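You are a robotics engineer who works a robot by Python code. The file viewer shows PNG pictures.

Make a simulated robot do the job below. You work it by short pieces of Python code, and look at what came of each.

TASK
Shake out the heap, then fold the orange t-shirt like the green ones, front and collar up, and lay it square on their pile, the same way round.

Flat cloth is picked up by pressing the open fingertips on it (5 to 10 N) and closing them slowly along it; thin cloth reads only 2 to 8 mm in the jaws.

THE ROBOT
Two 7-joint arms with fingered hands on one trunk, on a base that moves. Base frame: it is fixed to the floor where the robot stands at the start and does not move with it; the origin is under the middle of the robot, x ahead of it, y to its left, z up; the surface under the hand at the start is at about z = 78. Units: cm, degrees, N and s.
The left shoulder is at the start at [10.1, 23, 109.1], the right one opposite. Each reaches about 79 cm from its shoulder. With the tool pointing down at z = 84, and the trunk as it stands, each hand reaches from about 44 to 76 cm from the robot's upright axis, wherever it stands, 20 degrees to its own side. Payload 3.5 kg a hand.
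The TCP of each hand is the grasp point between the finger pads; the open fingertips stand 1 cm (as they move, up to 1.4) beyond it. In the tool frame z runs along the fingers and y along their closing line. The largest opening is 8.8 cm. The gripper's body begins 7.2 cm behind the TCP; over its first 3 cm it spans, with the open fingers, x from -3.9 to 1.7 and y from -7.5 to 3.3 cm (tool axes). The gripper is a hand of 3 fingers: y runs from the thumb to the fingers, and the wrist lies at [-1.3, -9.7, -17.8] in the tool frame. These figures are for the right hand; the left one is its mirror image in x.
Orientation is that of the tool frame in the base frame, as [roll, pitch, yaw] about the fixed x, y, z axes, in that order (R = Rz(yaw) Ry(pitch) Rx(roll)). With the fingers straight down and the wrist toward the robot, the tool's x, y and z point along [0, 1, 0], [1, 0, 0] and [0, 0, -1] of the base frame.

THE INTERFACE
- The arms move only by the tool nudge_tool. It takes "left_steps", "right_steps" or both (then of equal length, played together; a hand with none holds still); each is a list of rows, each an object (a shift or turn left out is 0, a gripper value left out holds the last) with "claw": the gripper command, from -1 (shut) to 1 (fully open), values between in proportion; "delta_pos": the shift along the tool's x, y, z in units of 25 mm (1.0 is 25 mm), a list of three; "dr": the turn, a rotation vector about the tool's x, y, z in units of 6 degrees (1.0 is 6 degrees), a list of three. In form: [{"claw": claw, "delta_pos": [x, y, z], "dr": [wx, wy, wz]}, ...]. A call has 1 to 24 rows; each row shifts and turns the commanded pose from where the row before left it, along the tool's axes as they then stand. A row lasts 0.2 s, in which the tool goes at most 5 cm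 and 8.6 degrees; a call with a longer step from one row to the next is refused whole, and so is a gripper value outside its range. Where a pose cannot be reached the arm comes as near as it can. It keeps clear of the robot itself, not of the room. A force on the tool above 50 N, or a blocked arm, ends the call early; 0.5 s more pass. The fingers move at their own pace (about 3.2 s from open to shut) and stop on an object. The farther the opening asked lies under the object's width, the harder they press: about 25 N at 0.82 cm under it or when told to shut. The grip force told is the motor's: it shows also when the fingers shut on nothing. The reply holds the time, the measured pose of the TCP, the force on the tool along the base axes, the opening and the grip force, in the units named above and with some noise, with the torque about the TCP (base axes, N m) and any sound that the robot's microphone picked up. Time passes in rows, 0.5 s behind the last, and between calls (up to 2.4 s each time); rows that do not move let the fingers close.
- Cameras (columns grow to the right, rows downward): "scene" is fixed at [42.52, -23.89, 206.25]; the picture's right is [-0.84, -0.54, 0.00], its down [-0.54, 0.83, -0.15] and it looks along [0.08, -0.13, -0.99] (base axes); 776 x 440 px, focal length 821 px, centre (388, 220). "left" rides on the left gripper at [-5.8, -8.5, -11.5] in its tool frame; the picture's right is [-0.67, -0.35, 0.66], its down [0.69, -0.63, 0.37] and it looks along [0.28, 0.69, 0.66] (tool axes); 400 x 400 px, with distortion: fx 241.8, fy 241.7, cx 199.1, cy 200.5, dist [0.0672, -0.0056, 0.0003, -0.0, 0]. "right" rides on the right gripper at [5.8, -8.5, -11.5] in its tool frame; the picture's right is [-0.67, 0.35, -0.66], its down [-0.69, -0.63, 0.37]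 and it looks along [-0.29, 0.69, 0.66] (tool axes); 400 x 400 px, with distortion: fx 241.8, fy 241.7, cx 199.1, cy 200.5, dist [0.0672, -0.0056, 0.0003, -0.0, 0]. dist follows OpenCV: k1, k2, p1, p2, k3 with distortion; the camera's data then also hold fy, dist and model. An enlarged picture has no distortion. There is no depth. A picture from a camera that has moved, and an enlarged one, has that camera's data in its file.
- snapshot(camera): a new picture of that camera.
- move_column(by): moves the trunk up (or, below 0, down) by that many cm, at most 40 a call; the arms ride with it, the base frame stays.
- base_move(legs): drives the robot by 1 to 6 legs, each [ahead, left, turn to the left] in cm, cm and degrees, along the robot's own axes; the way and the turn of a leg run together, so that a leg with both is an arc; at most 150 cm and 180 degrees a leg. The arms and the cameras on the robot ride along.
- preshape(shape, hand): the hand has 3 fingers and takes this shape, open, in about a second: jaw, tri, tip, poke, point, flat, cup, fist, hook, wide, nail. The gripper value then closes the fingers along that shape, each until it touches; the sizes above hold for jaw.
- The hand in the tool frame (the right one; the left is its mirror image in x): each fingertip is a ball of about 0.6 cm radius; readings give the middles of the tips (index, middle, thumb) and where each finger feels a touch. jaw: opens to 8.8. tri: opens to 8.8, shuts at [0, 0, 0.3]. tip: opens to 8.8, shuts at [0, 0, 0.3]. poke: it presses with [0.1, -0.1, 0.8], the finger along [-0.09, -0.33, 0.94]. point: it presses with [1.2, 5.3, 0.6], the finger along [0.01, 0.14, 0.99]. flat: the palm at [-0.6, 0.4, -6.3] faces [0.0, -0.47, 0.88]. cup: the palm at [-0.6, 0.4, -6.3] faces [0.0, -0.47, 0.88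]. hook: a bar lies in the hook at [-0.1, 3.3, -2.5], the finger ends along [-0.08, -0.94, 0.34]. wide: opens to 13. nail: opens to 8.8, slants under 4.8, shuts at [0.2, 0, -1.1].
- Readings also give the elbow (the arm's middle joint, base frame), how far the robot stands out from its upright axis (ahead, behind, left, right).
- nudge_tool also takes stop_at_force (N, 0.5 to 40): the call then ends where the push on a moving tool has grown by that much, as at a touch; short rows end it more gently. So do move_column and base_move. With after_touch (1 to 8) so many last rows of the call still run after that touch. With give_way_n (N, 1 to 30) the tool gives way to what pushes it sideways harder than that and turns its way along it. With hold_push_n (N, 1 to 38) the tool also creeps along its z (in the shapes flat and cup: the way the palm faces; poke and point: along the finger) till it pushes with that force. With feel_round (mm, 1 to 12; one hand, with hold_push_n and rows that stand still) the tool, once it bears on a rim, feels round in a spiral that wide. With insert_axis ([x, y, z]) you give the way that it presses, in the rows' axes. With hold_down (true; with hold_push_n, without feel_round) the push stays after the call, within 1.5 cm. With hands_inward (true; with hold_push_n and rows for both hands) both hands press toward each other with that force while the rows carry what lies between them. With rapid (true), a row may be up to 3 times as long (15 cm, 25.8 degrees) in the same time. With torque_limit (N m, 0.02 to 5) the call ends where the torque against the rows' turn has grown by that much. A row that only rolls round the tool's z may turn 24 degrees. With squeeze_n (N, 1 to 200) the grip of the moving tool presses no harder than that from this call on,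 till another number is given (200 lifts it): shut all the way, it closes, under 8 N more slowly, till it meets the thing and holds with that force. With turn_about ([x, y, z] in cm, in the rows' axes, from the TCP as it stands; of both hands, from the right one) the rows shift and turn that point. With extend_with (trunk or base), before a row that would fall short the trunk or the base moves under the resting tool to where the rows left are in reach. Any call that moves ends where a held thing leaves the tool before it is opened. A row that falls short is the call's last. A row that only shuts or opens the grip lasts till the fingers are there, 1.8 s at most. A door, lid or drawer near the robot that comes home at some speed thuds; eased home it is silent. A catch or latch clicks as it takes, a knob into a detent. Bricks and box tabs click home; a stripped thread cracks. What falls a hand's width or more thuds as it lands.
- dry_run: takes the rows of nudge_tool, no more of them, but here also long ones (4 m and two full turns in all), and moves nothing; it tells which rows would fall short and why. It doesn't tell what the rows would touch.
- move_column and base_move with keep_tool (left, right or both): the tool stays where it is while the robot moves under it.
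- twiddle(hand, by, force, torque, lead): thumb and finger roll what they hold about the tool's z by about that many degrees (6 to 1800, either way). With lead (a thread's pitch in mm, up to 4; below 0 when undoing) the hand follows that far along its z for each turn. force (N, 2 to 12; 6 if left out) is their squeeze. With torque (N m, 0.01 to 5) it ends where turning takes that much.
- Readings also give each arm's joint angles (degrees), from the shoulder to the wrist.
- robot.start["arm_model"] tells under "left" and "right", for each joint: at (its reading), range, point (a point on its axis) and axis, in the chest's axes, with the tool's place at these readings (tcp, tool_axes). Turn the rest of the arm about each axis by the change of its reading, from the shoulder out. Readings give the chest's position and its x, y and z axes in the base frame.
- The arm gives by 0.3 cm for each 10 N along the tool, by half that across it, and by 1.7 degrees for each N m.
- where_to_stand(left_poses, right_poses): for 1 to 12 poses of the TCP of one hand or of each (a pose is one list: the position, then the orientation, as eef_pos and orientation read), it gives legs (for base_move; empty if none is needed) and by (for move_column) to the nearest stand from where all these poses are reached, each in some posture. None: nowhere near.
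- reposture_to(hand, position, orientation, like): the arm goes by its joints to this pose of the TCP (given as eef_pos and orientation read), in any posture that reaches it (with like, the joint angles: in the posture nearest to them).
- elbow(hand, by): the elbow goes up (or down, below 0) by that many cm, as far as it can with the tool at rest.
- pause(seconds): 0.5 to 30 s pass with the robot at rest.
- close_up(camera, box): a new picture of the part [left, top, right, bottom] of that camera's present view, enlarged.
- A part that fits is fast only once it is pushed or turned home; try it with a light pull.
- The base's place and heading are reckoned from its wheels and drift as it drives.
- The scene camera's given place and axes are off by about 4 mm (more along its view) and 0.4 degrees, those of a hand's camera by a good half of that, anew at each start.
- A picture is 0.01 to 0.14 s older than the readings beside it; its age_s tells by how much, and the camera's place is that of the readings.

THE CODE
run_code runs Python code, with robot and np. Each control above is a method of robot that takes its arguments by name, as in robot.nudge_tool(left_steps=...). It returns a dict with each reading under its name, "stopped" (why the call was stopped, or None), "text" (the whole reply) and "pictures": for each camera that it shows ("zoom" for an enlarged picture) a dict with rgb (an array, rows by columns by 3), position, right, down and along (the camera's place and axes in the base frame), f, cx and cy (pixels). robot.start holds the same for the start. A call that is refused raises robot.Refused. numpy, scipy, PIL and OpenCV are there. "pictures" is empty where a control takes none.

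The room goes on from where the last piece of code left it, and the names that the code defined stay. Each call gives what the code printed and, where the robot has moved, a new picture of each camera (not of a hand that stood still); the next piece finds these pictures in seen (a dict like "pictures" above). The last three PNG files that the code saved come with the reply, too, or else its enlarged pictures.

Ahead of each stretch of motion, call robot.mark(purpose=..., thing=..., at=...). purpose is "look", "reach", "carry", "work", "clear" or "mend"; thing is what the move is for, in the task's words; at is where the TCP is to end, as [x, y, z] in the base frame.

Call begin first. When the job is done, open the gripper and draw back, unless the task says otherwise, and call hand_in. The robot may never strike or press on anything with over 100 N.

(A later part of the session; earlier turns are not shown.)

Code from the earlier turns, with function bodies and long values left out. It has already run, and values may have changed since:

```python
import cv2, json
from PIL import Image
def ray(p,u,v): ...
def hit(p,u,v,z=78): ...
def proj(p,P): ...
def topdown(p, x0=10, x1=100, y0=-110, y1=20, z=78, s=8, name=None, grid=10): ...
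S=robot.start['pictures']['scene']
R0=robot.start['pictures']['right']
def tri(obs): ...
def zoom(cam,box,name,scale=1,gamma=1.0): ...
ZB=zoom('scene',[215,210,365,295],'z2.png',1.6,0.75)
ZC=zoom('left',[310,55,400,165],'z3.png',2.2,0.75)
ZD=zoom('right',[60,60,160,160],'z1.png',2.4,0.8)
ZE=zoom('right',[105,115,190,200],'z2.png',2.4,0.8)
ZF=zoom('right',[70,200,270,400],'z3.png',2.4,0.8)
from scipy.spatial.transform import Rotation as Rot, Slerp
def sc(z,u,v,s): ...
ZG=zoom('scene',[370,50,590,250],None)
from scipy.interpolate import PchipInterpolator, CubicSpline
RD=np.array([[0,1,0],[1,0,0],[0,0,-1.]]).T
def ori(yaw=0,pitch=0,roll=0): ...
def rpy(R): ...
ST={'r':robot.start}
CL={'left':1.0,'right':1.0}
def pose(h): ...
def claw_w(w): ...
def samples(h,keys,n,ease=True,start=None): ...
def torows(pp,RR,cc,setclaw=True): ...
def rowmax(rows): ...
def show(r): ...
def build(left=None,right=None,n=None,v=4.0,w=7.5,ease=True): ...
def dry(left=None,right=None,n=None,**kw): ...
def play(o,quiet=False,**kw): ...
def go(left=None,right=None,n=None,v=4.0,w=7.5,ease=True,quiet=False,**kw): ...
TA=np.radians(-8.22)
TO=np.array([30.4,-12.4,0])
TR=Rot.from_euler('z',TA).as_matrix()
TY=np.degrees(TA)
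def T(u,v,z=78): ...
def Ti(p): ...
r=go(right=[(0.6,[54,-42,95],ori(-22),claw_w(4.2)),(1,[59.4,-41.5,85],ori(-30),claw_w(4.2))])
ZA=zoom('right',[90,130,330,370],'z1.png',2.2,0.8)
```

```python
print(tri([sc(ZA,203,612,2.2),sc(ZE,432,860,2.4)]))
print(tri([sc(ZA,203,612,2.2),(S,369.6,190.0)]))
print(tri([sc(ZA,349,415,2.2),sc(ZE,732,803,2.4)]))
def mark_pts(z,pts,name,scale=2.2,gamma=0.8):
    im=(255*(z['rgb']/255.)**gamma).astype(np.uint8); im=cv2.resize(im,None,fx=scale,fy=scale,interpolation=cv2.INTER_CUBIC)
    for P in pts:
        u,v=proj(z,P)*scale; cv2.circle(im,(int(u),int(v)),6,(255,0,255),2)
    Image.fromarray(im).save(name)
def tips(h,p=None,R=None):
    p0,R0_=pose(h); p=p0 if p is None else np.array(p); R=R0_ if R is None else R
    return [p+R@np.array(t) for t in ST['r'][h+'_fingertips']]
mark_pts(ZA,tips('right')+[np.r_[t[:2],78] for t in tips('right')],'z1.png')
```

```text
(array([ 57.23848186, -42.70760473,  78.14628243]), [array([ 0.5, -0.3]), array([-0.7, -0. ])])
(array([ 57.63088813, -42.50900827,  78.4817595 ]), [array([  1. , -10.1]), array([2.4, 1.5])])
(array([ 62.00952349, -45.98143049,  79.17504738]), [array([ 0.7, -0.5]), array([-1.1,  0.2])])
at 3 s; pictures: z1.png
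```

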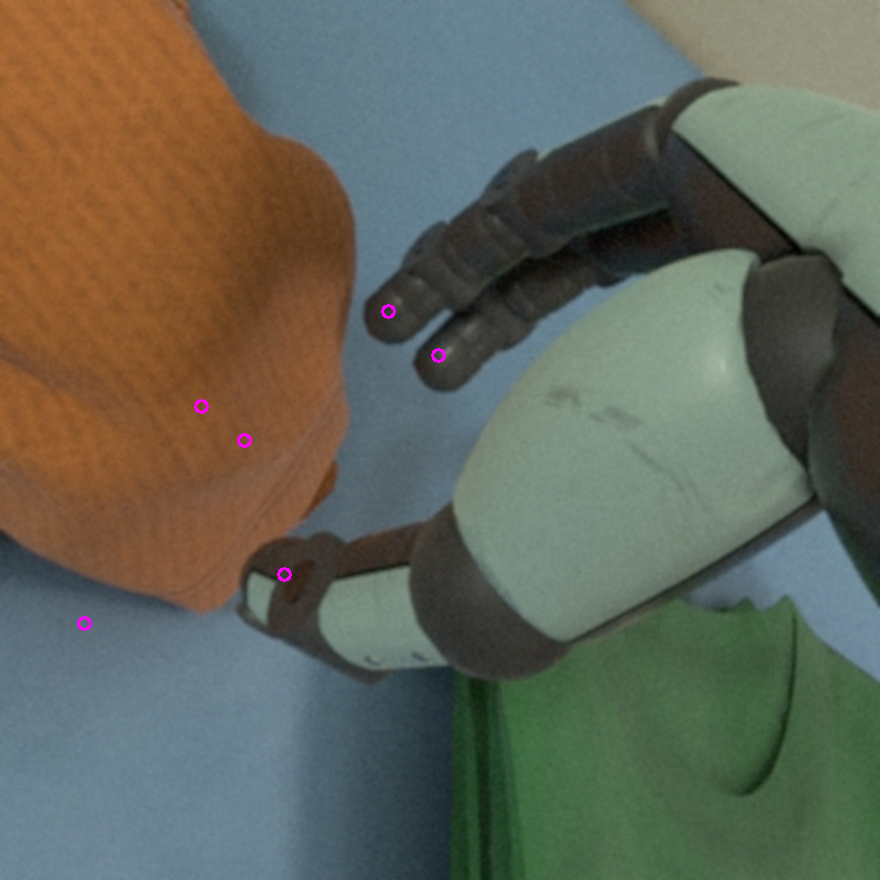

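```python
r=go(right=[(1,[58.6,-42.2,80.6],ori(-30))],v=2.0,quiet=True)
r=go(right=[(1,[58.6,-42.2,77.8],ori(-30))],n=7,ease=False,stop_at_force=6)
```

```text
left [46.53, -4.64, 110.48] [-179.9, -0.1, 90.0] F [0.2, 2.2, 0.3] w 8.78 g 0.0 elb [32.7, 25.2, 129.1] q [142.8, 40.9, -85.3, 100.7, 125.4, -101.6, 122.0]
right [58.66, -42.18, 79.41] [179.7, 0.0, 59.9] F [0.2, 0.5, 1.2] w 4.21 g 0.1 elb [25.8, -49.4, 109.9] q [83.2, 84.3, -89.6, 98.8, 68.1, -61.6, 101.8]
t 6.0 stopped stopped in row 5 (right hand): the force on the tool changed by as much as was asked; the commanded pose now lies on the row's line, as far along as the tool got base [-0.49, -0.04, -0.1] chest [4.61, -0.13, 106.89] trunk [-15.2, 30.3]
  | right joints allow a turn about the tool's z of: [100.0, -30.0] | stopped in row 5 (right hand): the force on the tool changed by as much as was asked; the commanded pose now lies on the row's line, as far along as the tool got
at 6 s; pictures: scene, right
```

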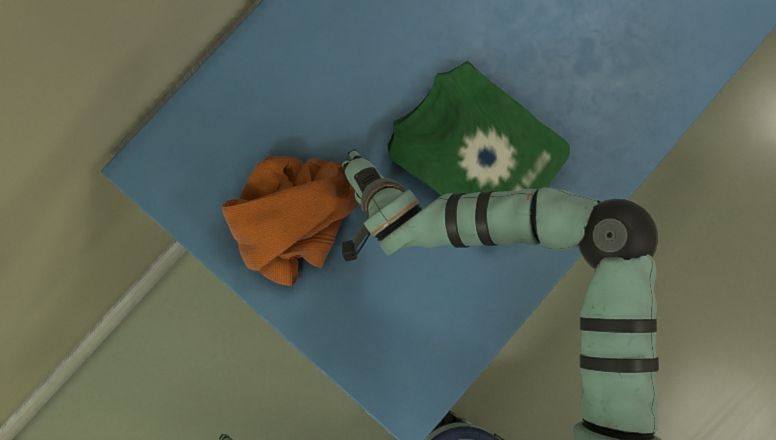

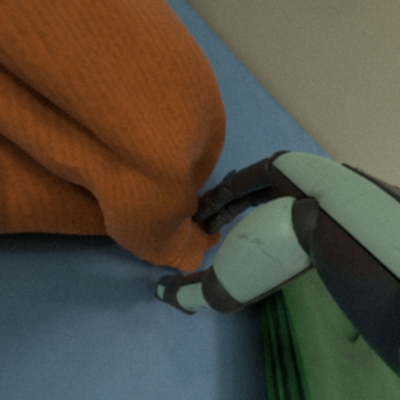

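```python
def pinch(hands,push=7,pre=3,n=9,post=2,**kw):
    o={h:[{'claw':round(CL[h],3)}]*pre+[{'claw':round(float(c),3)} for c in np.linspace(CL[h],-1,n+1)[1:]]+[{'claw':-1}]*post for h in hands}
    r=play(o,hold_push_n=push,**kw)
    for h in hands: print(h,r[h+'_fingertips'])
    return r
r=pinch(['right'])
ZA=zoom('right',[110,170,270,330],'z1.png',2.0,0.8)
```

```text
left [46.51, -4.58, 110.49] [-179.9, -0.1, 90.0] F [-1.4, -0.5, 1.1] w 8.78 g 0.1 elb [32.7, 25.2, 129.1] q [142.8, 40.8, -85.3, 100.5, 125.4, -101.6, 121.9]
right [58.64, -42.02, 79.1] [179.7, -0.1, 60.0] F [-0.6, 1.2, 8.5] w 0.86 g 24.8 elb [25.9, -49.4, 109.7] q [82.8, 83.9, -89.5, 98.5, 67.6, -61.2, 102.0]
t 10.1 stopped None base [-0.49, -0.04, -0.1] chest [4.56, -0.05, 106.9] trunk [-15.2, 30.3]
  | right joints allow a turn about the tool's z of: [100.0, -30.0]
right [[0.23, 0.97, 0.23], [-0.88, 0.83, 0.21], [-0.12, -0.39, -0.02]]
at 10 s; pictures: scene, right, z1.png
```

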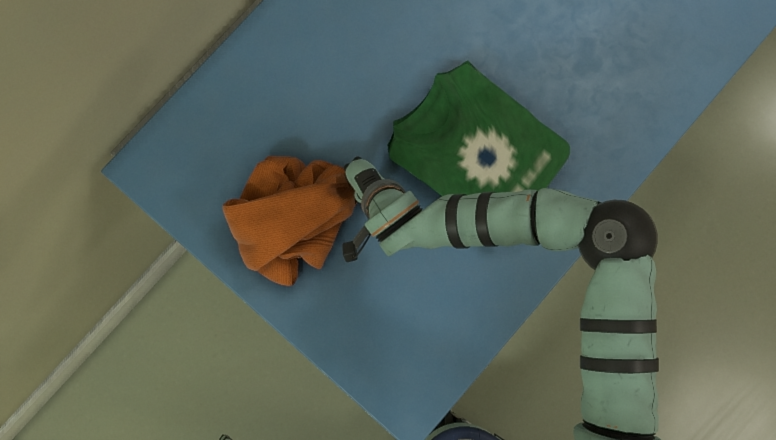

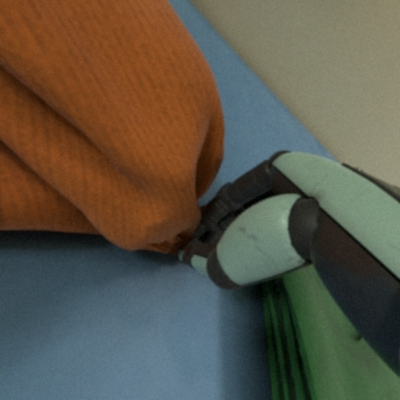

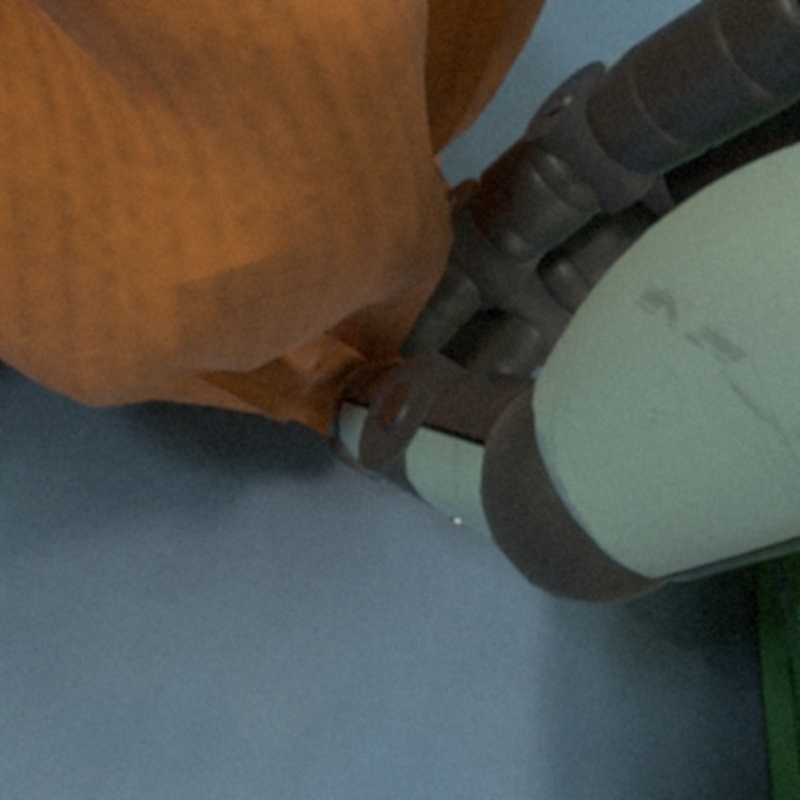

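```python
Rk=[(0.12,[59.5,-40.5,87],ori(-30)),(0.45,[62,-33,108],ori(-15,15)),(1,[57,-28,143],ori(10,55))]
Lk=[(0.3,[46.5,-4.6,110.5],None),(1,[45,-6,108],ori(-50,45))]
dry(left=Lk,right=Rk)
```

```text
20 rows; every row is in reach
left fingertips at the last pose, as now bent (base frame): [[46.8, -9.0, 111.5], [48.0, -8.2, 111.5], [42.7, -3.3, 104.5]]
right fingertips at the last pose, as now bent (base frame): [[57.9, -27.9, 143.4], [58.1, -29.0, 143.3], [57.2, -28.3, 142.4]]
at 10 s; pictures: scene
```

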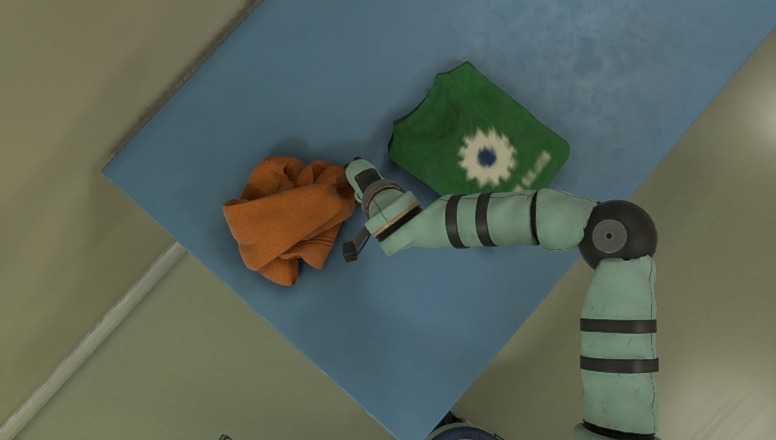

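```python
robot.mark(purpose='work',thing='orange t-shirt (lift the heap to shake it out)',at=[57,-28,143])
r=go(left=Lk,right=Rk,n=22)
```

```text
left [45.06, -5.99, 107.99] [135.2, 0.2, 40.1] F [-0.2, 0.2, 1.8] w 8.78 g 0.1 elb [35.9, 38.4, 114.5] q [105.2, 59.0, -68.9, 136.8, 38.9, -59.9, 102.8]
right [57.39, -28.25, 142.67] [125.5, -0.2, 100.1] F [-0.3, 0.9, -2.3] w 0.23 g 24.3 elb [23.8, -45.8, 123.6] q [129.8, 84.6, -56.2, 87.2, 91.5, -67.1, 50.8]
t 15.8 stopped None base [-0.49, -0.04, -0.1] chest [4.6, -0.08, 106.95] trunk [-15.2, 30.3]
  | left joints allow a turn about the tool's z of: [310.0, -50.0] | right joints allow a turn about the tool's z of: [100.0, -80.0]
at 16 s; pictures: scene, right, left
```

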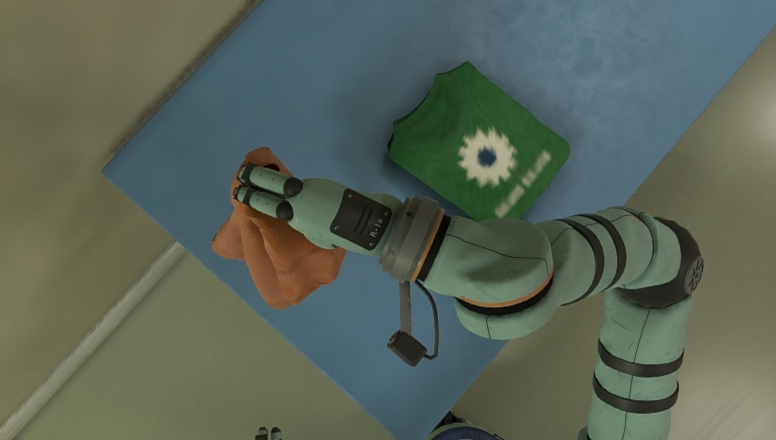

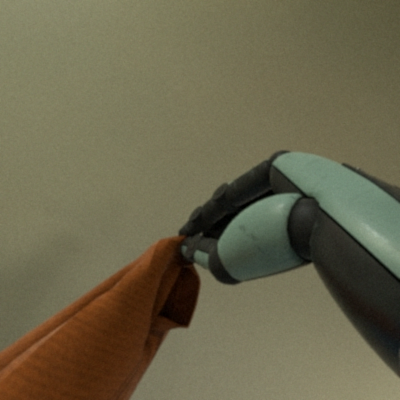

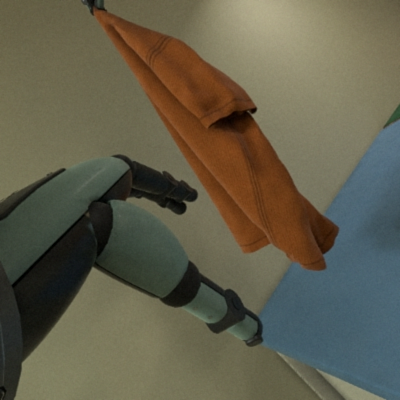

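```python
def upright(z,target,fov=50,size=(900,900),name=None,gamma=0.75):
    o=np.array(z['position']);a=np.array(target,float)-o;a/=np.linalg.norm(a)
    rt=np.cross(a,[0,0,1.]);rt/=np.linalg.norm(rt);dn=np.cross(a,rt)
    W,H=size;f=H/2/np.tan(np.radians(fov/2))
    r_,c_=np.mgrid[0:H,0:W]
    D=a+((c_-W/2)/f)[...,None]*rt+((r_-H/2)/f)[...,None]*dn
    zs=z if isinstance(z,dict) else None
    out=np.zeros((H,W,3),np.uint8)
    for q in z.get('tiles',[z]):
        uv=proj(q,o+D*50).astype(np.float32)
        h_,w_=q['rgb'].shape[:2]
        m=(uv[...,0]>=1)&(uv[...,0]<w_-2)&(uv[...,1]>=1)&(uv[...,1]<h_-2)&((D@np.array(q['along']))>0.3)
        im=cv2.remap(np.ascontiguousarray(q['rgb']),uv[...,0],uv[...,1],cv2.INTER_CUBIC); out[m]=im[m]
    out=(255*(out/255.)**gamma).astype(np.uint8)
    if name: Image.fromarray(out).save(name)
    return dict(rgb=out,position=o,right=rt,down=dn,along=a,f=f,cx=W/2,cy=H/2)
def mosaic(cam,box,size=110):
    base=robot.snapshot(camera=cam)['pictures'][cam]
    tiles=[base]
    nx=int(np.ceil((box[2]-box[0])/(size*0.85)));ny=int(np.ceil((box[3]-box[1])/(size*0.85)))
    sy=size if cam!='scene' else int(size*440/776)
    ny=int(np.ceil((box[3]-box[1])/(sy*0.85)))
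    for x in np.linspace(box[0],max(box[0],box[2]-size),nx):
        for y in np.linspace(box[1],max(box[1],box[3]-sy),ny):
            tiles.append(robot.close_up(camera=cam,box=[int(x),int(y),int(x+size),int(y+sy)])['pictures']['zoom'])
    z=dict(base);z['tiles']=tiles;return z
ML=mosaic('left',[70,0,370,300],130)
UL=upright(ML,[59,-28,116],fov=85,size=(800,1200),name='z1.png')
ZS=zoom('scene',[190,135,400,320],'z2.png',1.6,0.75)
ZR=zoom('right',[60,200,260,400],'z3.png',2,0.7)
print(robot.snapshot(camera='scene')['clock'])
```

```text
Traceback (most recent call last):
  File "code13", line 32, in <module>
    print(robot.snapshot(camera='scene')['clock'])
          ~~~~~~~~~~~~~~~~~~~~~~~~~~~~~~^^^^^^^^^
KeyError: 'clock'
at 17 s; pictures: z1.png, z2.png, z3.png
```

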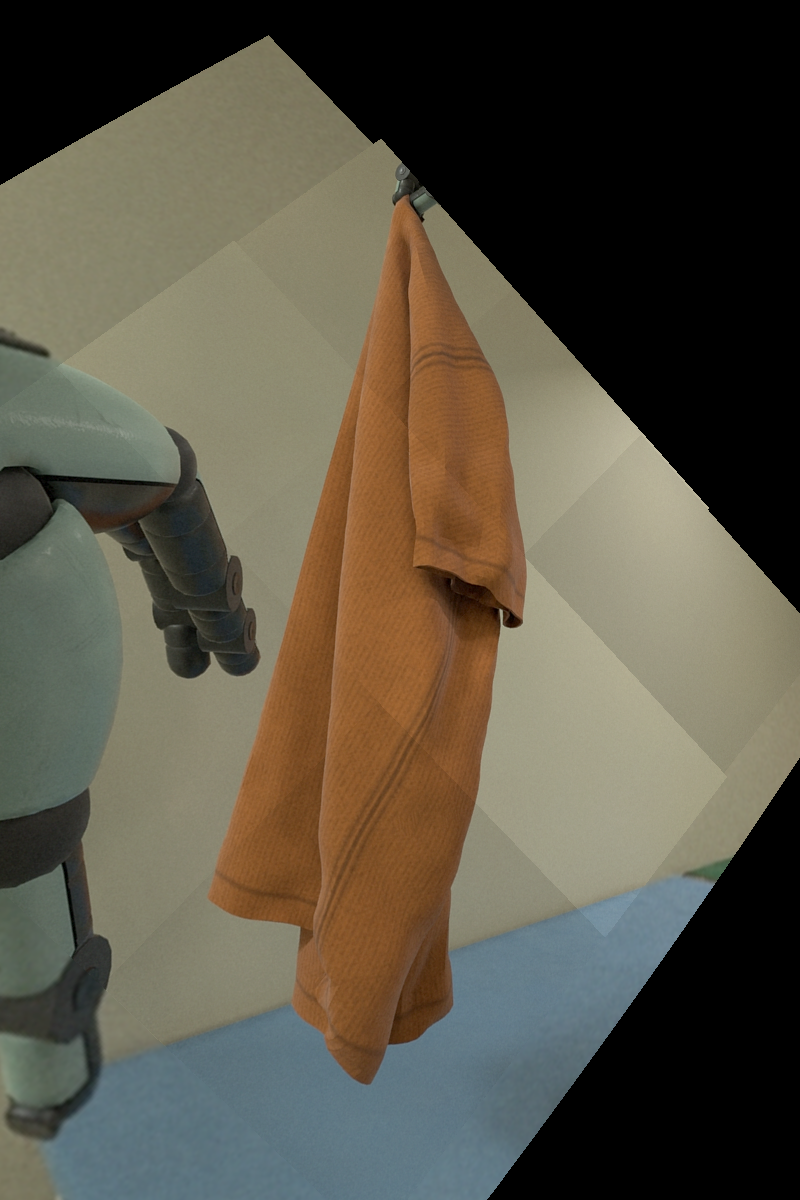

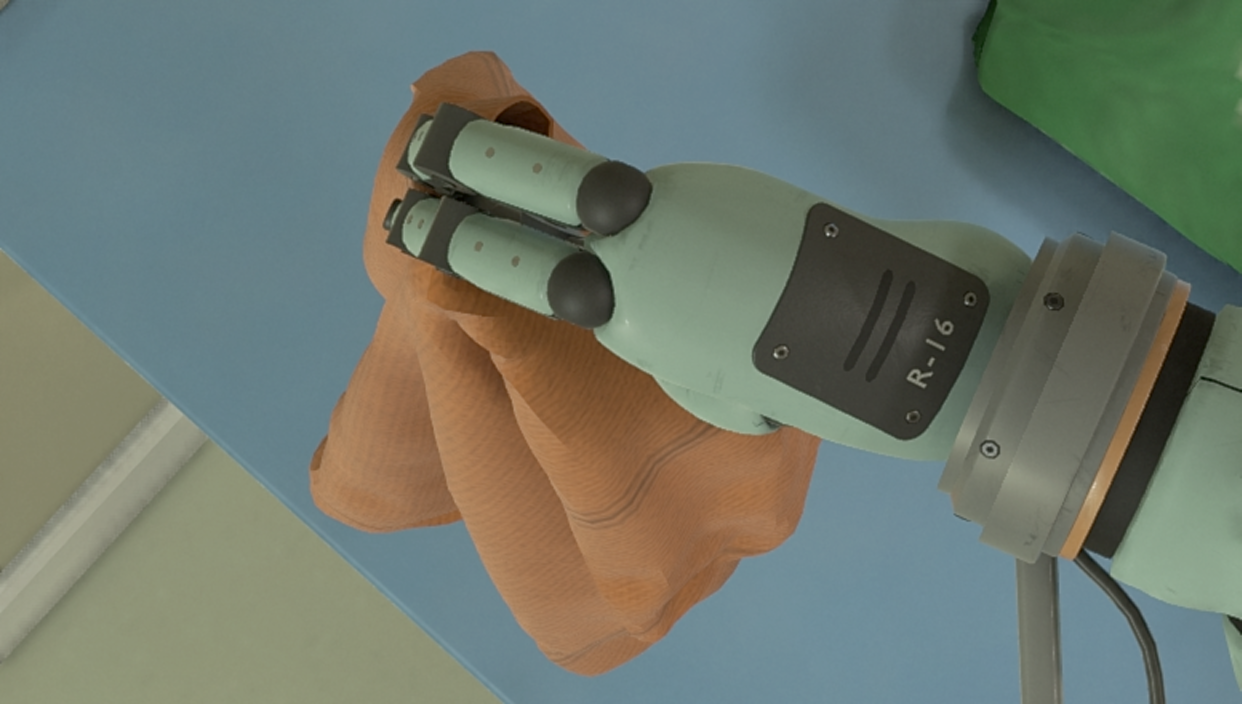

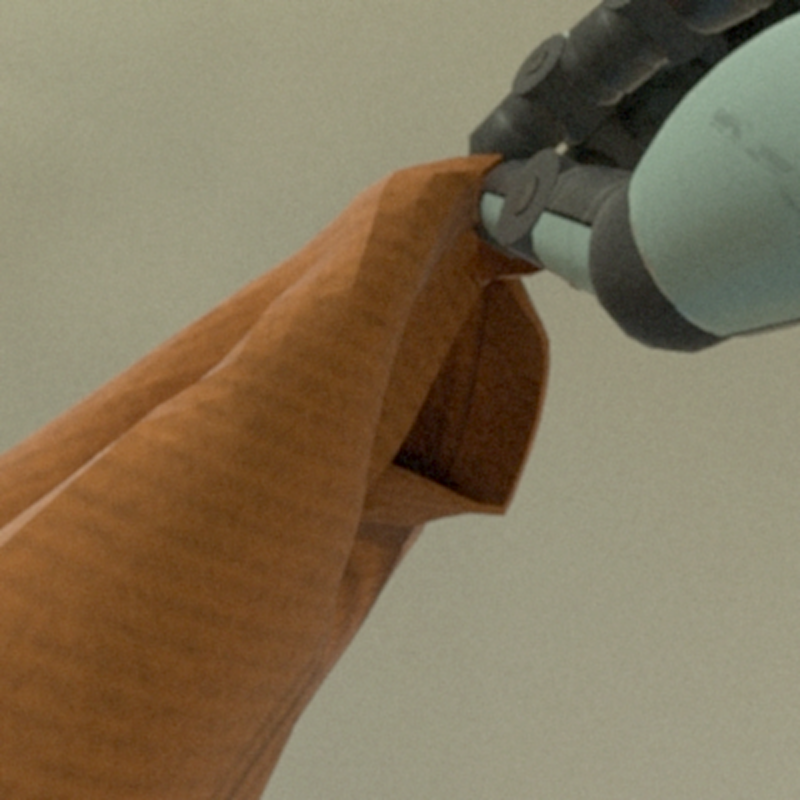

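```python
for nm,a,b in [('seam left',(412,365),(572,512)),('cuff corner',(413,567),(650,640)),('cuff right',(515,627),(795,530)),('hem left',(210,905),(315,490)),('side seam',(322,940),(560,665))]:
    X,e=tri([(UL,*a),sc(ZS,*b,1.6)]);print(nm,X.round(1),e)
U2=upright(mosaic('left',[80,0,270,150],75),[55,-27,131],fov=40,size=(900,1100),name='z1.png',gamma=0.7)
MR=mosaic('right',[0,210,230,400],100)
U3=upright(MR,[56,-28,135],fov=70,size=(1000,1000),name='z2.png',gamma=0.6)
ZS2=zoom('scene',[205,140,325,208],'z3.png',1.6,0.7)
```

```text
seam left [ 54.7 -24.3 128.5] [array([-1.1, -0.1]), array([ 1.6, -0.3])]
cuff corner [ 52.8 -22.5 116.4] [array([1.8, 0.2]), array([-1.9,  0.4])]
cuff right [ 50.9 -27.7 113.7] [array([-6.8, -0.3]), array([7.5, 0. ])]
hem left [ 67.3 -20.4  98.2] [array([-4.1, -0.4]), array([ 4.1, -1.5])]
side seam [ 56.7 -20.   98.9] [array([-3.6, -0.4]), array([ 3.1, -0.7])]
at 17 s; pictures: z1.png, z2.png, z3.png
```

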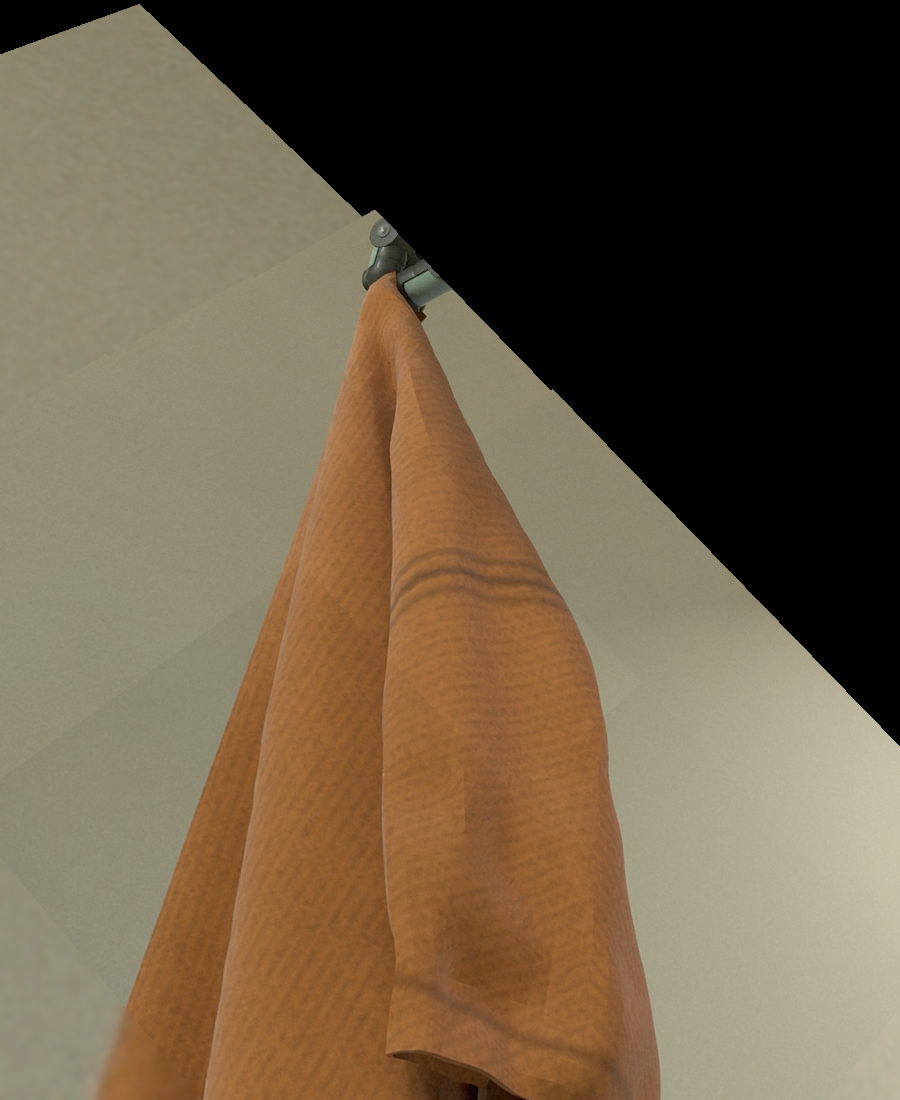

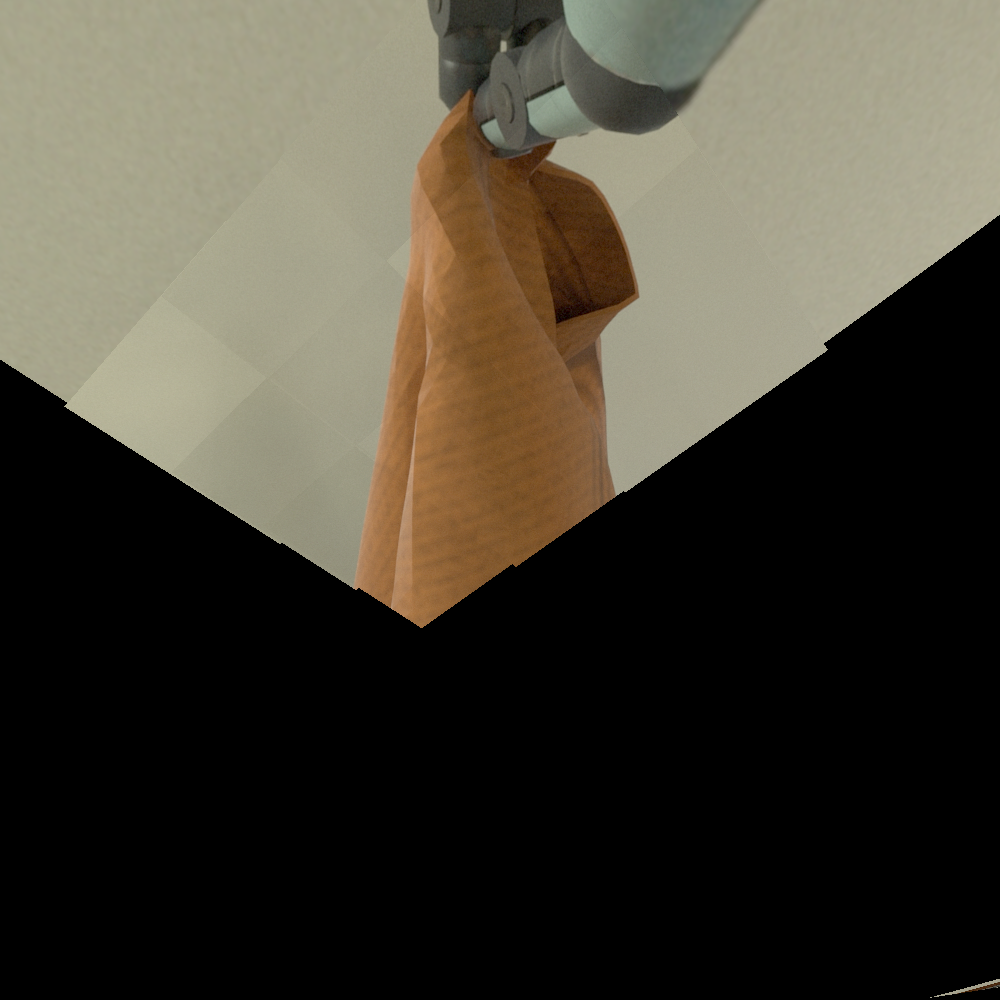

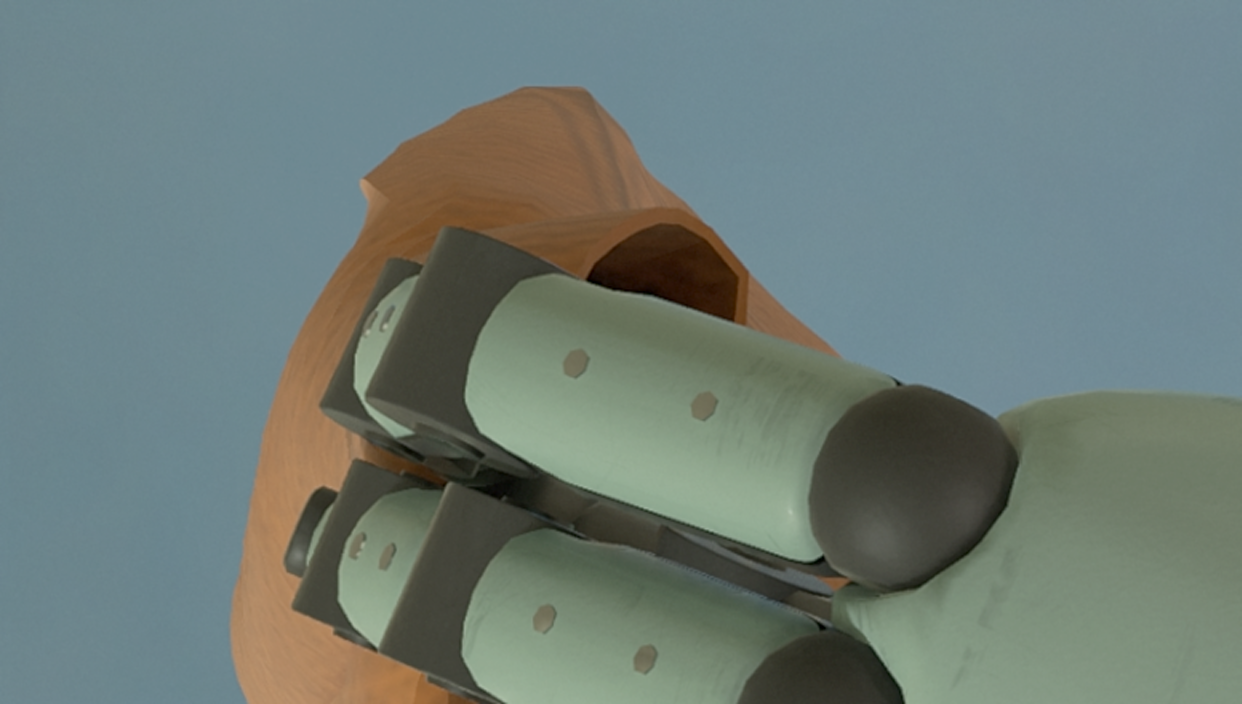

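```python
ZT=zoom('left',[320,80,400,160],'z1.png',2,0.75)
print(Ti(hit(UL,672,877,78)),Ti(hit(UL,715,882,78)), Ti(hit(UL,40,1075,78)))
for uv in [(311,265),(316,399)]:
    print(uv)
print(Ti(hit(R0,356,335,78)),Ti(hit(R0,358,398,78)))
ZH=zoom('left',[225,190,345,310],'z2.png',2.2,0.7)
for p in [(370,1085),(450,1010),(297,1005),(315,925)]:
    d=ray(UL,*p);o=UL['position']
    print(p,[ (o+d*t/np.linalg.norm(d[:2])).round(1) for t in (34,37,40)])
```

```text
[  65.60704714 -101.79641053   78.        ] [  59.2339457  -104.65287568   78.        ] [66.62794298 -0.62829605 78.        ]
(311, 265)
(316, 399)
[  60.04126646 -104.87891463   78.        ] [  41.89445217 -104.16043221   78.        ]
(370, 1085) [array([ 55.9, -22.7,  91.9]), array([ 58.1, -24.8,  90.3]), array([ 60.2, -26.9,  88.7])]
(450, 1010) [array([ 53.1, -25.3,  95.2]), array([ 55. , -27.6,  93.9]), array([ 56.9, -29.9,  92.6])]
(297, 1005) [array([ 58.3, -20.1,  95.6]), array([ 60.6, -21.9,  94.3]), array([ 63. , -23.8,  93. ])]
(315, 925) [array([ 57.8, -20.7,  99.1]), array([ 60.1, -22.6,  98.2]), array([ 62.4, -24.5,  97.2])]
at 17 s; pictures: z1.png, z2.png
```

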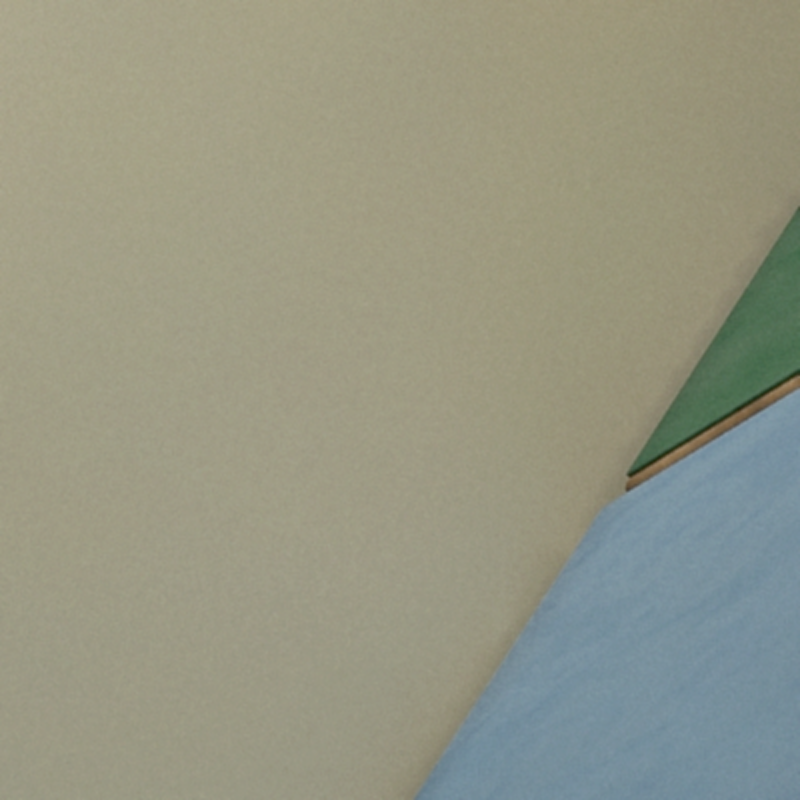

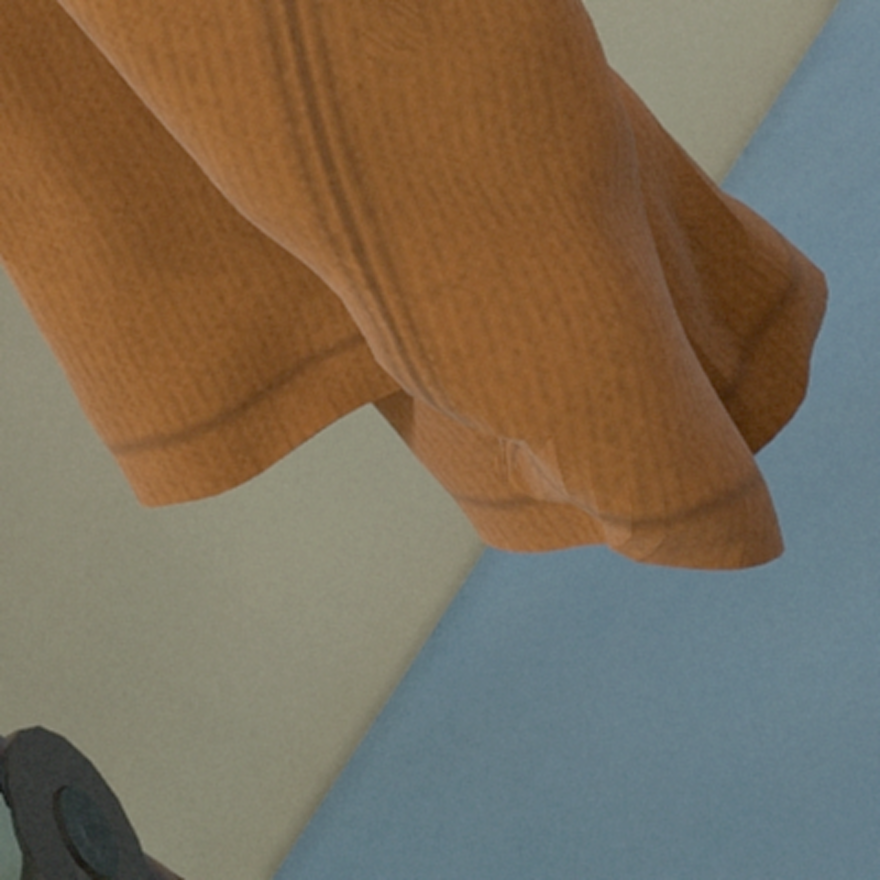

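```python
from scipy.optimize import least_squares
AM=robot.start['arm_model']
def fk(h,q):
    m=AM[h];R=np.eye(3);t=np.zeros(3);pts=[]
    for a,p,q0,qq in zip(m['axis'],m['point'],m['at'],q):
        pts.append(R@np.array(p)+t)
        a=np.array(a);Ri=Rot.from_rotvec(a/np.linalg.norm(a)*np.radians(qq-q0)).as_matrix();p=np.array(p)
        t=R@(p-Ri@p)+t;R=R@Ri
    return R@np.array(m['tcp'])+t,R@np.array(m['tool_axes']).T,np.array(pts)
def chest(r=None):
    r=r or ST['r'];return np.array(r['chest position']),np.array(r['chest axes']).T
c,Cc=chest()
for h in('left','right'):
    p,R,pts=fk(h,ST['r'][h+'_joint angles']);print(c+Cc@p,pose(h)[0],(c+pts@Cc.T).round(1).tolist())
print(hit(S,458,423,20),hit(S,455,412,10),hit(S,465,465,20))
def rel(p,R): return list(np.round(p,2))+list(np.round(rpy(R),1))
for x in (36,40,44):
  for pit in (0,20,40):
    print(x,pit,{k:v for k,v in robot.where_to_stand(left_poses=[rel([x,17,80],ori(0,pit))],right_poses=[rel([x,-17,80],ori(0,pit))]).items() if k in('legs','by')})
print(robot.where_to_stand(left_poses=[rel([38,17,80],ori(0,30)),rel([78,17,124],ori(0,60))],right_poses=[rel([38,-17,80],ori(0,30)),rel([78,-17,124],ori(0,60))])['text'])
for x in (76,80,84,88):
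    print(x,{k:v for k,v in robot.where_to_stand(left_poses=[rel([x,15,79],ori(0,0))]).items() if k in('legs','by')})
```

```text
[ 44.73527319  -5.81859821 108.28429932] [ 45.06  -5.99 107.99] [[8.2, 17.4, 106.1], [10.6, 23.4, 108.0], [17.8, 28.6, 109.8], [36.0, 38.5, 114.4], [37.0, 28.9, 114.8], [33.2, 9.9, 114.0], [36.7, 5.7, 113.2]]
[ 56.97962542 -27.94225358 142.99316585] [ 57.39 -28.25 142.67] [[8.2, -17.2, 106.1], [10.4, -23.0, 108.8], [14.1, -30.3, 112.6], [23.9, -45.7, 123.6], [29.0, -43.2, 131.3], [37.4, -32.8, 145.4], [42.8, -31.8, 145.6]]
[ 20.1220161  -17.83134559  20.        ] [ 20.84393231 -19.24160942  10.        ] [ 14.0334092  -11.06835974  20.        ]
36 0 {'legs': [], 'by': 10.0}
36 20 {'legs': [], 'by': 10.0}
36 40 {'legs': [], 'by': 10.0}
40 0 {'legs': [], 'by': 0.0}
40 20 {'legs': [], 'by': 10.0}
40 40 {'legs': [], 'by': 0.0}
44 0 {'legs': [], 'by': 0.0}
44 20 {'legs': [], 'by': 0.0}
44 40 {'legs': [], 'by': 0.0}
legs: [[7.5, 0.0, 0.0]]
by: 10.0
76 {'legs': [[7.5, 0.0, 0.0]], 'by': -10.0}
80 {'legs': [[15.0, 0.0, 0.0]], 'by': 0.0}
84 {'legs': [[15.0, 7.5, 0.0]], 'by': -10.0}
88 {'legs': [[22.5, 0.0, 0.0]], 'by': 0.0}
at 17 s; pictures: scene
```

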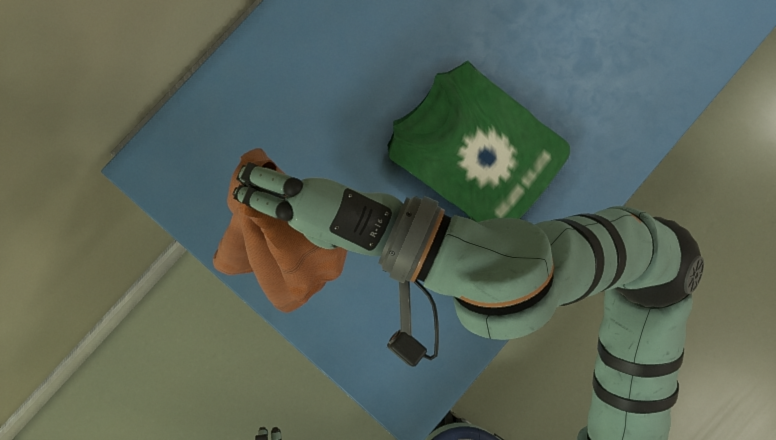

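```python
def leg_to(x,y,hd):
    x0,y0,h0=ST['r']['robot x, y, heading'];th=np.radians(hd-h0)
    d=Rot.from_euler('z',-np.radians(h0)-th/2).as_matrix()@np.array([x-x0,y-y0,0])
    k=1 if abs(th)<1e-4 else (th/2)/np.sin(th/2)
    return [round(d[0]*k,2),round(d[1]*k,2),round(hd-h0,2)]
G=T(-31.5,-80.5);lg=leg_to(G[0],G[1],TY);print(lg)
pr=Ti([57.4,-28.3,142.7])
robot.mark(purpose='carry',thing='orange t-shirt (to the free part of the table)',at=list((np.r_[G[:2],0]+TR@np.array([57.9,-28.2,152.7])).round(1)))
r=robot.base_move(legs=[lg]);ST['r']=r;show(r)
if not r['stopped']:
    r=robot.move_column(by=10);ST['r']=r;show(r);print(r['chest axes'],r['stands out'])
```

```text
[np.float64(-5.42), np.float64(-88.23), np.float64(-8.12)]
left [31.98, -100.26, 107.94] [135.2, -0.1, 31.7] F [-0.1, 1.4, 2.3] w 8.78 g 0.1 elb [29.3, -55.1, 114.5] q [105.2, 58.9, -69.0, 136.9, 38.8, -60.1, 102.6]
right [41.04, -124.01, 142.69] [125.6, -0.2, 91.9] F [1.3, 0.6, -1.8] w 0.23 g 25.1 elb [5.2, -136.6, 123.6] q [129.8, 84.5, -56.2, 87.1, 91.5, -67.2, 50.8]
t 22.6 stopped None base [-11.66, -87.93, -8.0] chest [-7.19, -88.61, 106.95] trunk [-15.2, 30.2]
left [32.04, -100.31, 117.82] [135.0, -0.1, 31.7] F [-1.7, -0.5, 3.7] w 8.78 g 0.0 elb [26.4, -56.3, 113.9] q [74.6, 44.8, -47.0, 128.6, 46.3, -62.2, 74.3]
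right [41.18, -124.06, 152.54] [125.8, -0.2, 92.0] F [-0.7, 0.6, -2.2] w 0.23 g 24.7 elb [6.8, -134.7, 131.8] q [106.4, 72.0, -34.0, 81.0, 83.9, -72.6, 46.1]
t 24.6 stopped None base [-11.66, -87.92, -8.0] chest [-11.08, -88.07, 117.63] trunk [-25.2, 20.2]
[[0.9834, -0.1424, -0.1125], [0.1434, 0.9897, 0.0008], [0.1112, -0.017, 0.9937]] [59.0, 23.0, 44.0, 51.0]
at 25 s; pictures: scene, right, left
```

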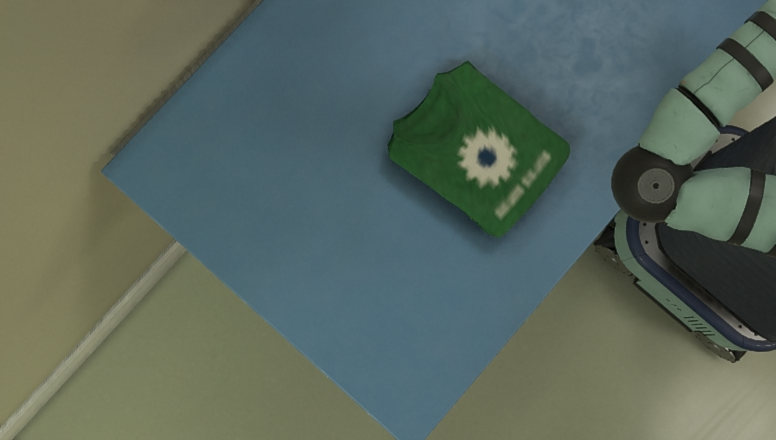

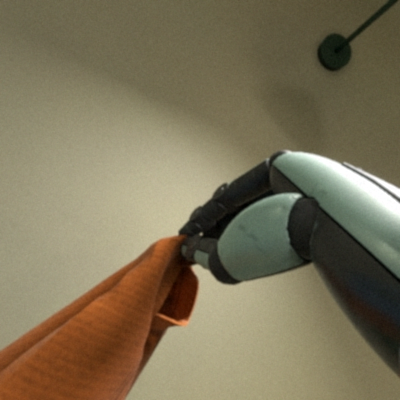

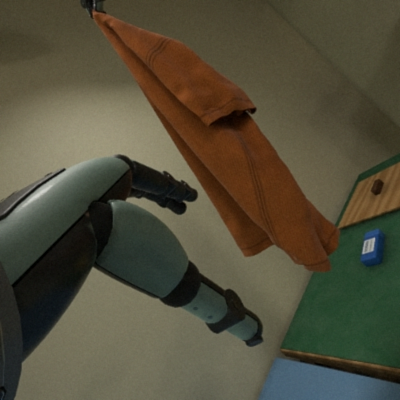

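```python
PZ=zoom('scene',[370,50,590,250],'z1.png',1.5,0.8)
def Tori(yaw=0,pitch=0,roll=0): return ori(yaw+TY,pitch,roll)
def axori(a,x):
    a=np.array(a,float);a/=np.linalg.norm(a);x=np.array(x,float);x-=a*(a@x);x/=np.linalg.norm(x)
    return TR@np.stack([x,np.cross(a,x),a],1)
def hd(deg,el=0): return np.array([np.cos(np.radians(deg))*np.cos(np.radians(el)),np.sin(np.radians(deg))*np.cos(np.radians(el)),np.sin(np.radians(el))])
PR=np.array([21,-86,141.]);yawR=-38
off=Rot.from_euler('z',yawR-10,degrees=True).apply([-5.2,-1.3,-13.5]);P1=PR+off;print(P1)
aL=hd(-42,0)
Rk=[(1,T(*PR),Tori(yawR,35))]
Lk=[(1,T(*(P1-11*aL)),axori(aL,[0,0,-1]))]
dry(left=Lk,right=Rk)
dry(left=[(0.7,)+Lk[0][1:],(1,T(*(P1+2*aL)),None)],right=[(0.7,)+Rk[0][1:],(1,None,None)])
```

```text
[ 16.55443257 -83.0055167  127.5       ]
16 rows; left hand would fall short: row 9, 10, 11, 12, 13, 14, 15, 16 (row 9: joint 4 at its end (1 is at the shoulder); short by 0.9 cm and 6.0 degrees; the last pose is in reach with the trunk moved by 15.0 cm; with extend_with the robot looks for a place from which the rows are in reach)
left fingertips at the last pose, as now bent (base frame): [[31.5, -85.4, 128.3], [31.7, -85.4, 126.9], [23.9, -91.6, 127.8]]
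right fingertips at the last pose, as now bent (base frame): [[39.7, -100.7, 141.3], [38.6, -101.5, 141.3], [38.7, -100.5, 141.1]]
22 rows; left hand would fall short: row 5, 6, 7, 8, 9, 10, 11, 12, 13, 14, 15 (row 5: joint 4 at its end (1 is at the shoulder); short by 0.4 cm and 2.0 degrees; another posture of the arm reaches the last pose; with extend_with the robot looks for a place from which the rows are in reach)
left fingertips at the last pose, as now bent (base frame): [[39.9, -95.3, 128.3], [40.0, -95.4, 126.9], [32.2, -101.6, 127.8]]
right fingertips at the last pose, as now bent (base frame): [[39.7, -100.7, 141.3], [38.6, -101.4, 141.3], [38.7, -100.5, 141.1]]
at 27 s; pictures: scene, z1.png
```

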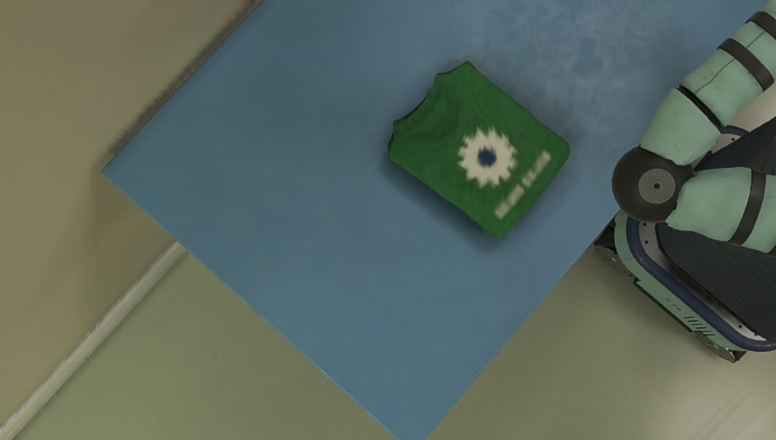

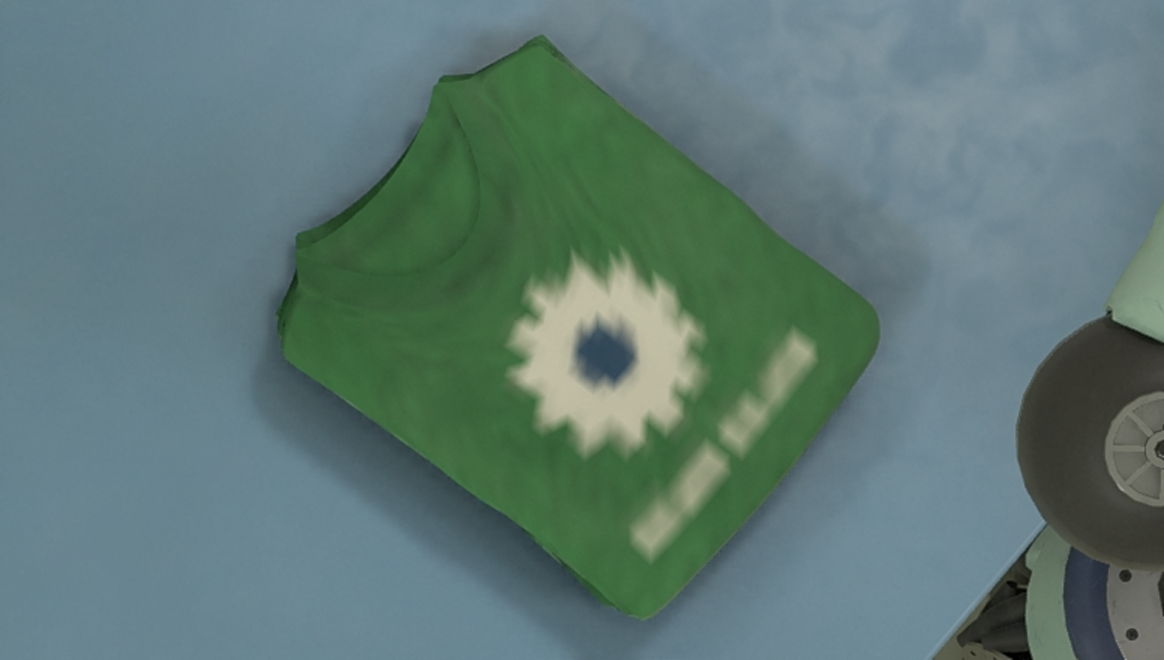

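```python
def drytxt(left=None,right=None,n=None):
    o=build(left,right,n); m=len(next(iter(o.values())))
    if m>24: o=build(left,right,24)
    r=robot.dry_run(**{h+'_steps':x for h,x in o.items()}); t=r['text'].split('\n')[0]; print(m,t); return t
for PR,yawR,pit,al in [([28,-89,138.],-35,45,-40),([29,-90,137.],-35,45,-35),([27,-90,138.],-38,40,-42)]:
    PR=np.array(PR)
    off=Rot.from_euler('z',yawR-10,degrees=True).apply([-5.2,-1.3,-13.5]);P1=PR+off;print(P1)
    aL=hd(al,0)
    Rk=[(1,T(*PR),Tori(yawR,pit))]
    Lk=[(1,T(*(P1-10*aL)),axori(aL,[0,0,-1]))]
    drytxt(left=[(0.7,)+Lk[0][1:],(1,T(*(P1+2*aL)),None)],right=[(0.7,)+Rk[0][1:],(1,None,None)])
```

```text
[ 23.40380592 -86.24228355 124.5       ]
22 every row is in reach
[ 24.40380592 -87.24228355 123.5       ]
22 every row is in reach
[ 22.55443257 -87.0055167  124.5       ]
22 every row is in reach
at 27 s; pictures: scene
```

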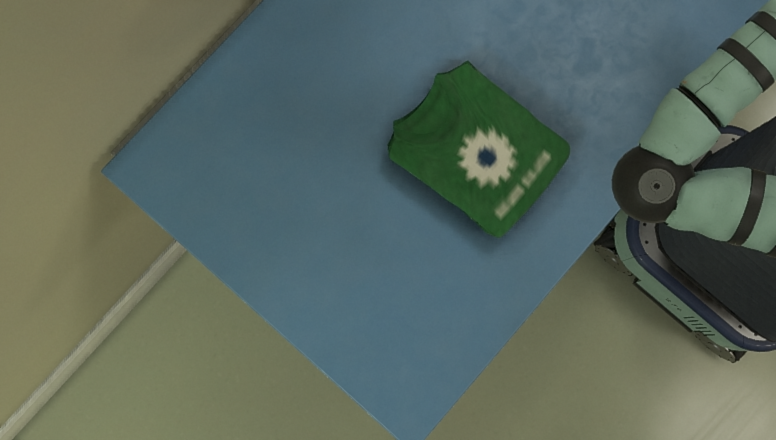

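```python
PR=np.array([28,-89,138.]);yawR=-35;pit=45;aL=hd(-40,0)
P1=PR+Rot.from_euler('z',yawR-10,degrees=True).apply([-5.2,-1.3,-13.5])
robot.mark(purpose='reach',thing='orange t-shirt (first shoulder, with the left hand)',at=list(T(*P1).round(1)))
r=go(left=[(1,T(*(P1-10*aL)),axori(aL,[0,0,-1]))],right=[(1,T(*PR),Tori(yawR,pit))],n=18)
```

```text
left [34.34, -93.52, 124.82] [127.0, 89.5, 78.9] F [1.1, -1.0, 2.2] w 8.78 g 0.0 elb [18.1, -74.8, 97.8] q [53.0, -2.5, -28.5, 134.1, 7.9, -119.0, 152.1]
right [45.34, -104.46, 138.15] [134.7, -0.1, 46.6] F [0.9, 2.0, -1.7] w 0.2 g 24.8 elb [18.3, -115.7, 132.6] q [117.4, 30.8, -59.3, 76.4, 82.5, -152.1, 133.7]
t 31.9 stopped None base [-11.66, -87.92, -8.0] chest [-11.08, -87.99, 117.56] trunk [-25.2, 20.2]
  | left joints allow a turn about the tool's z of: [250.0, -10.0] | right joints allow a turn about the tool's z of: [20.0, -140.0]
at 32 s; pictures: scene, right, left
```

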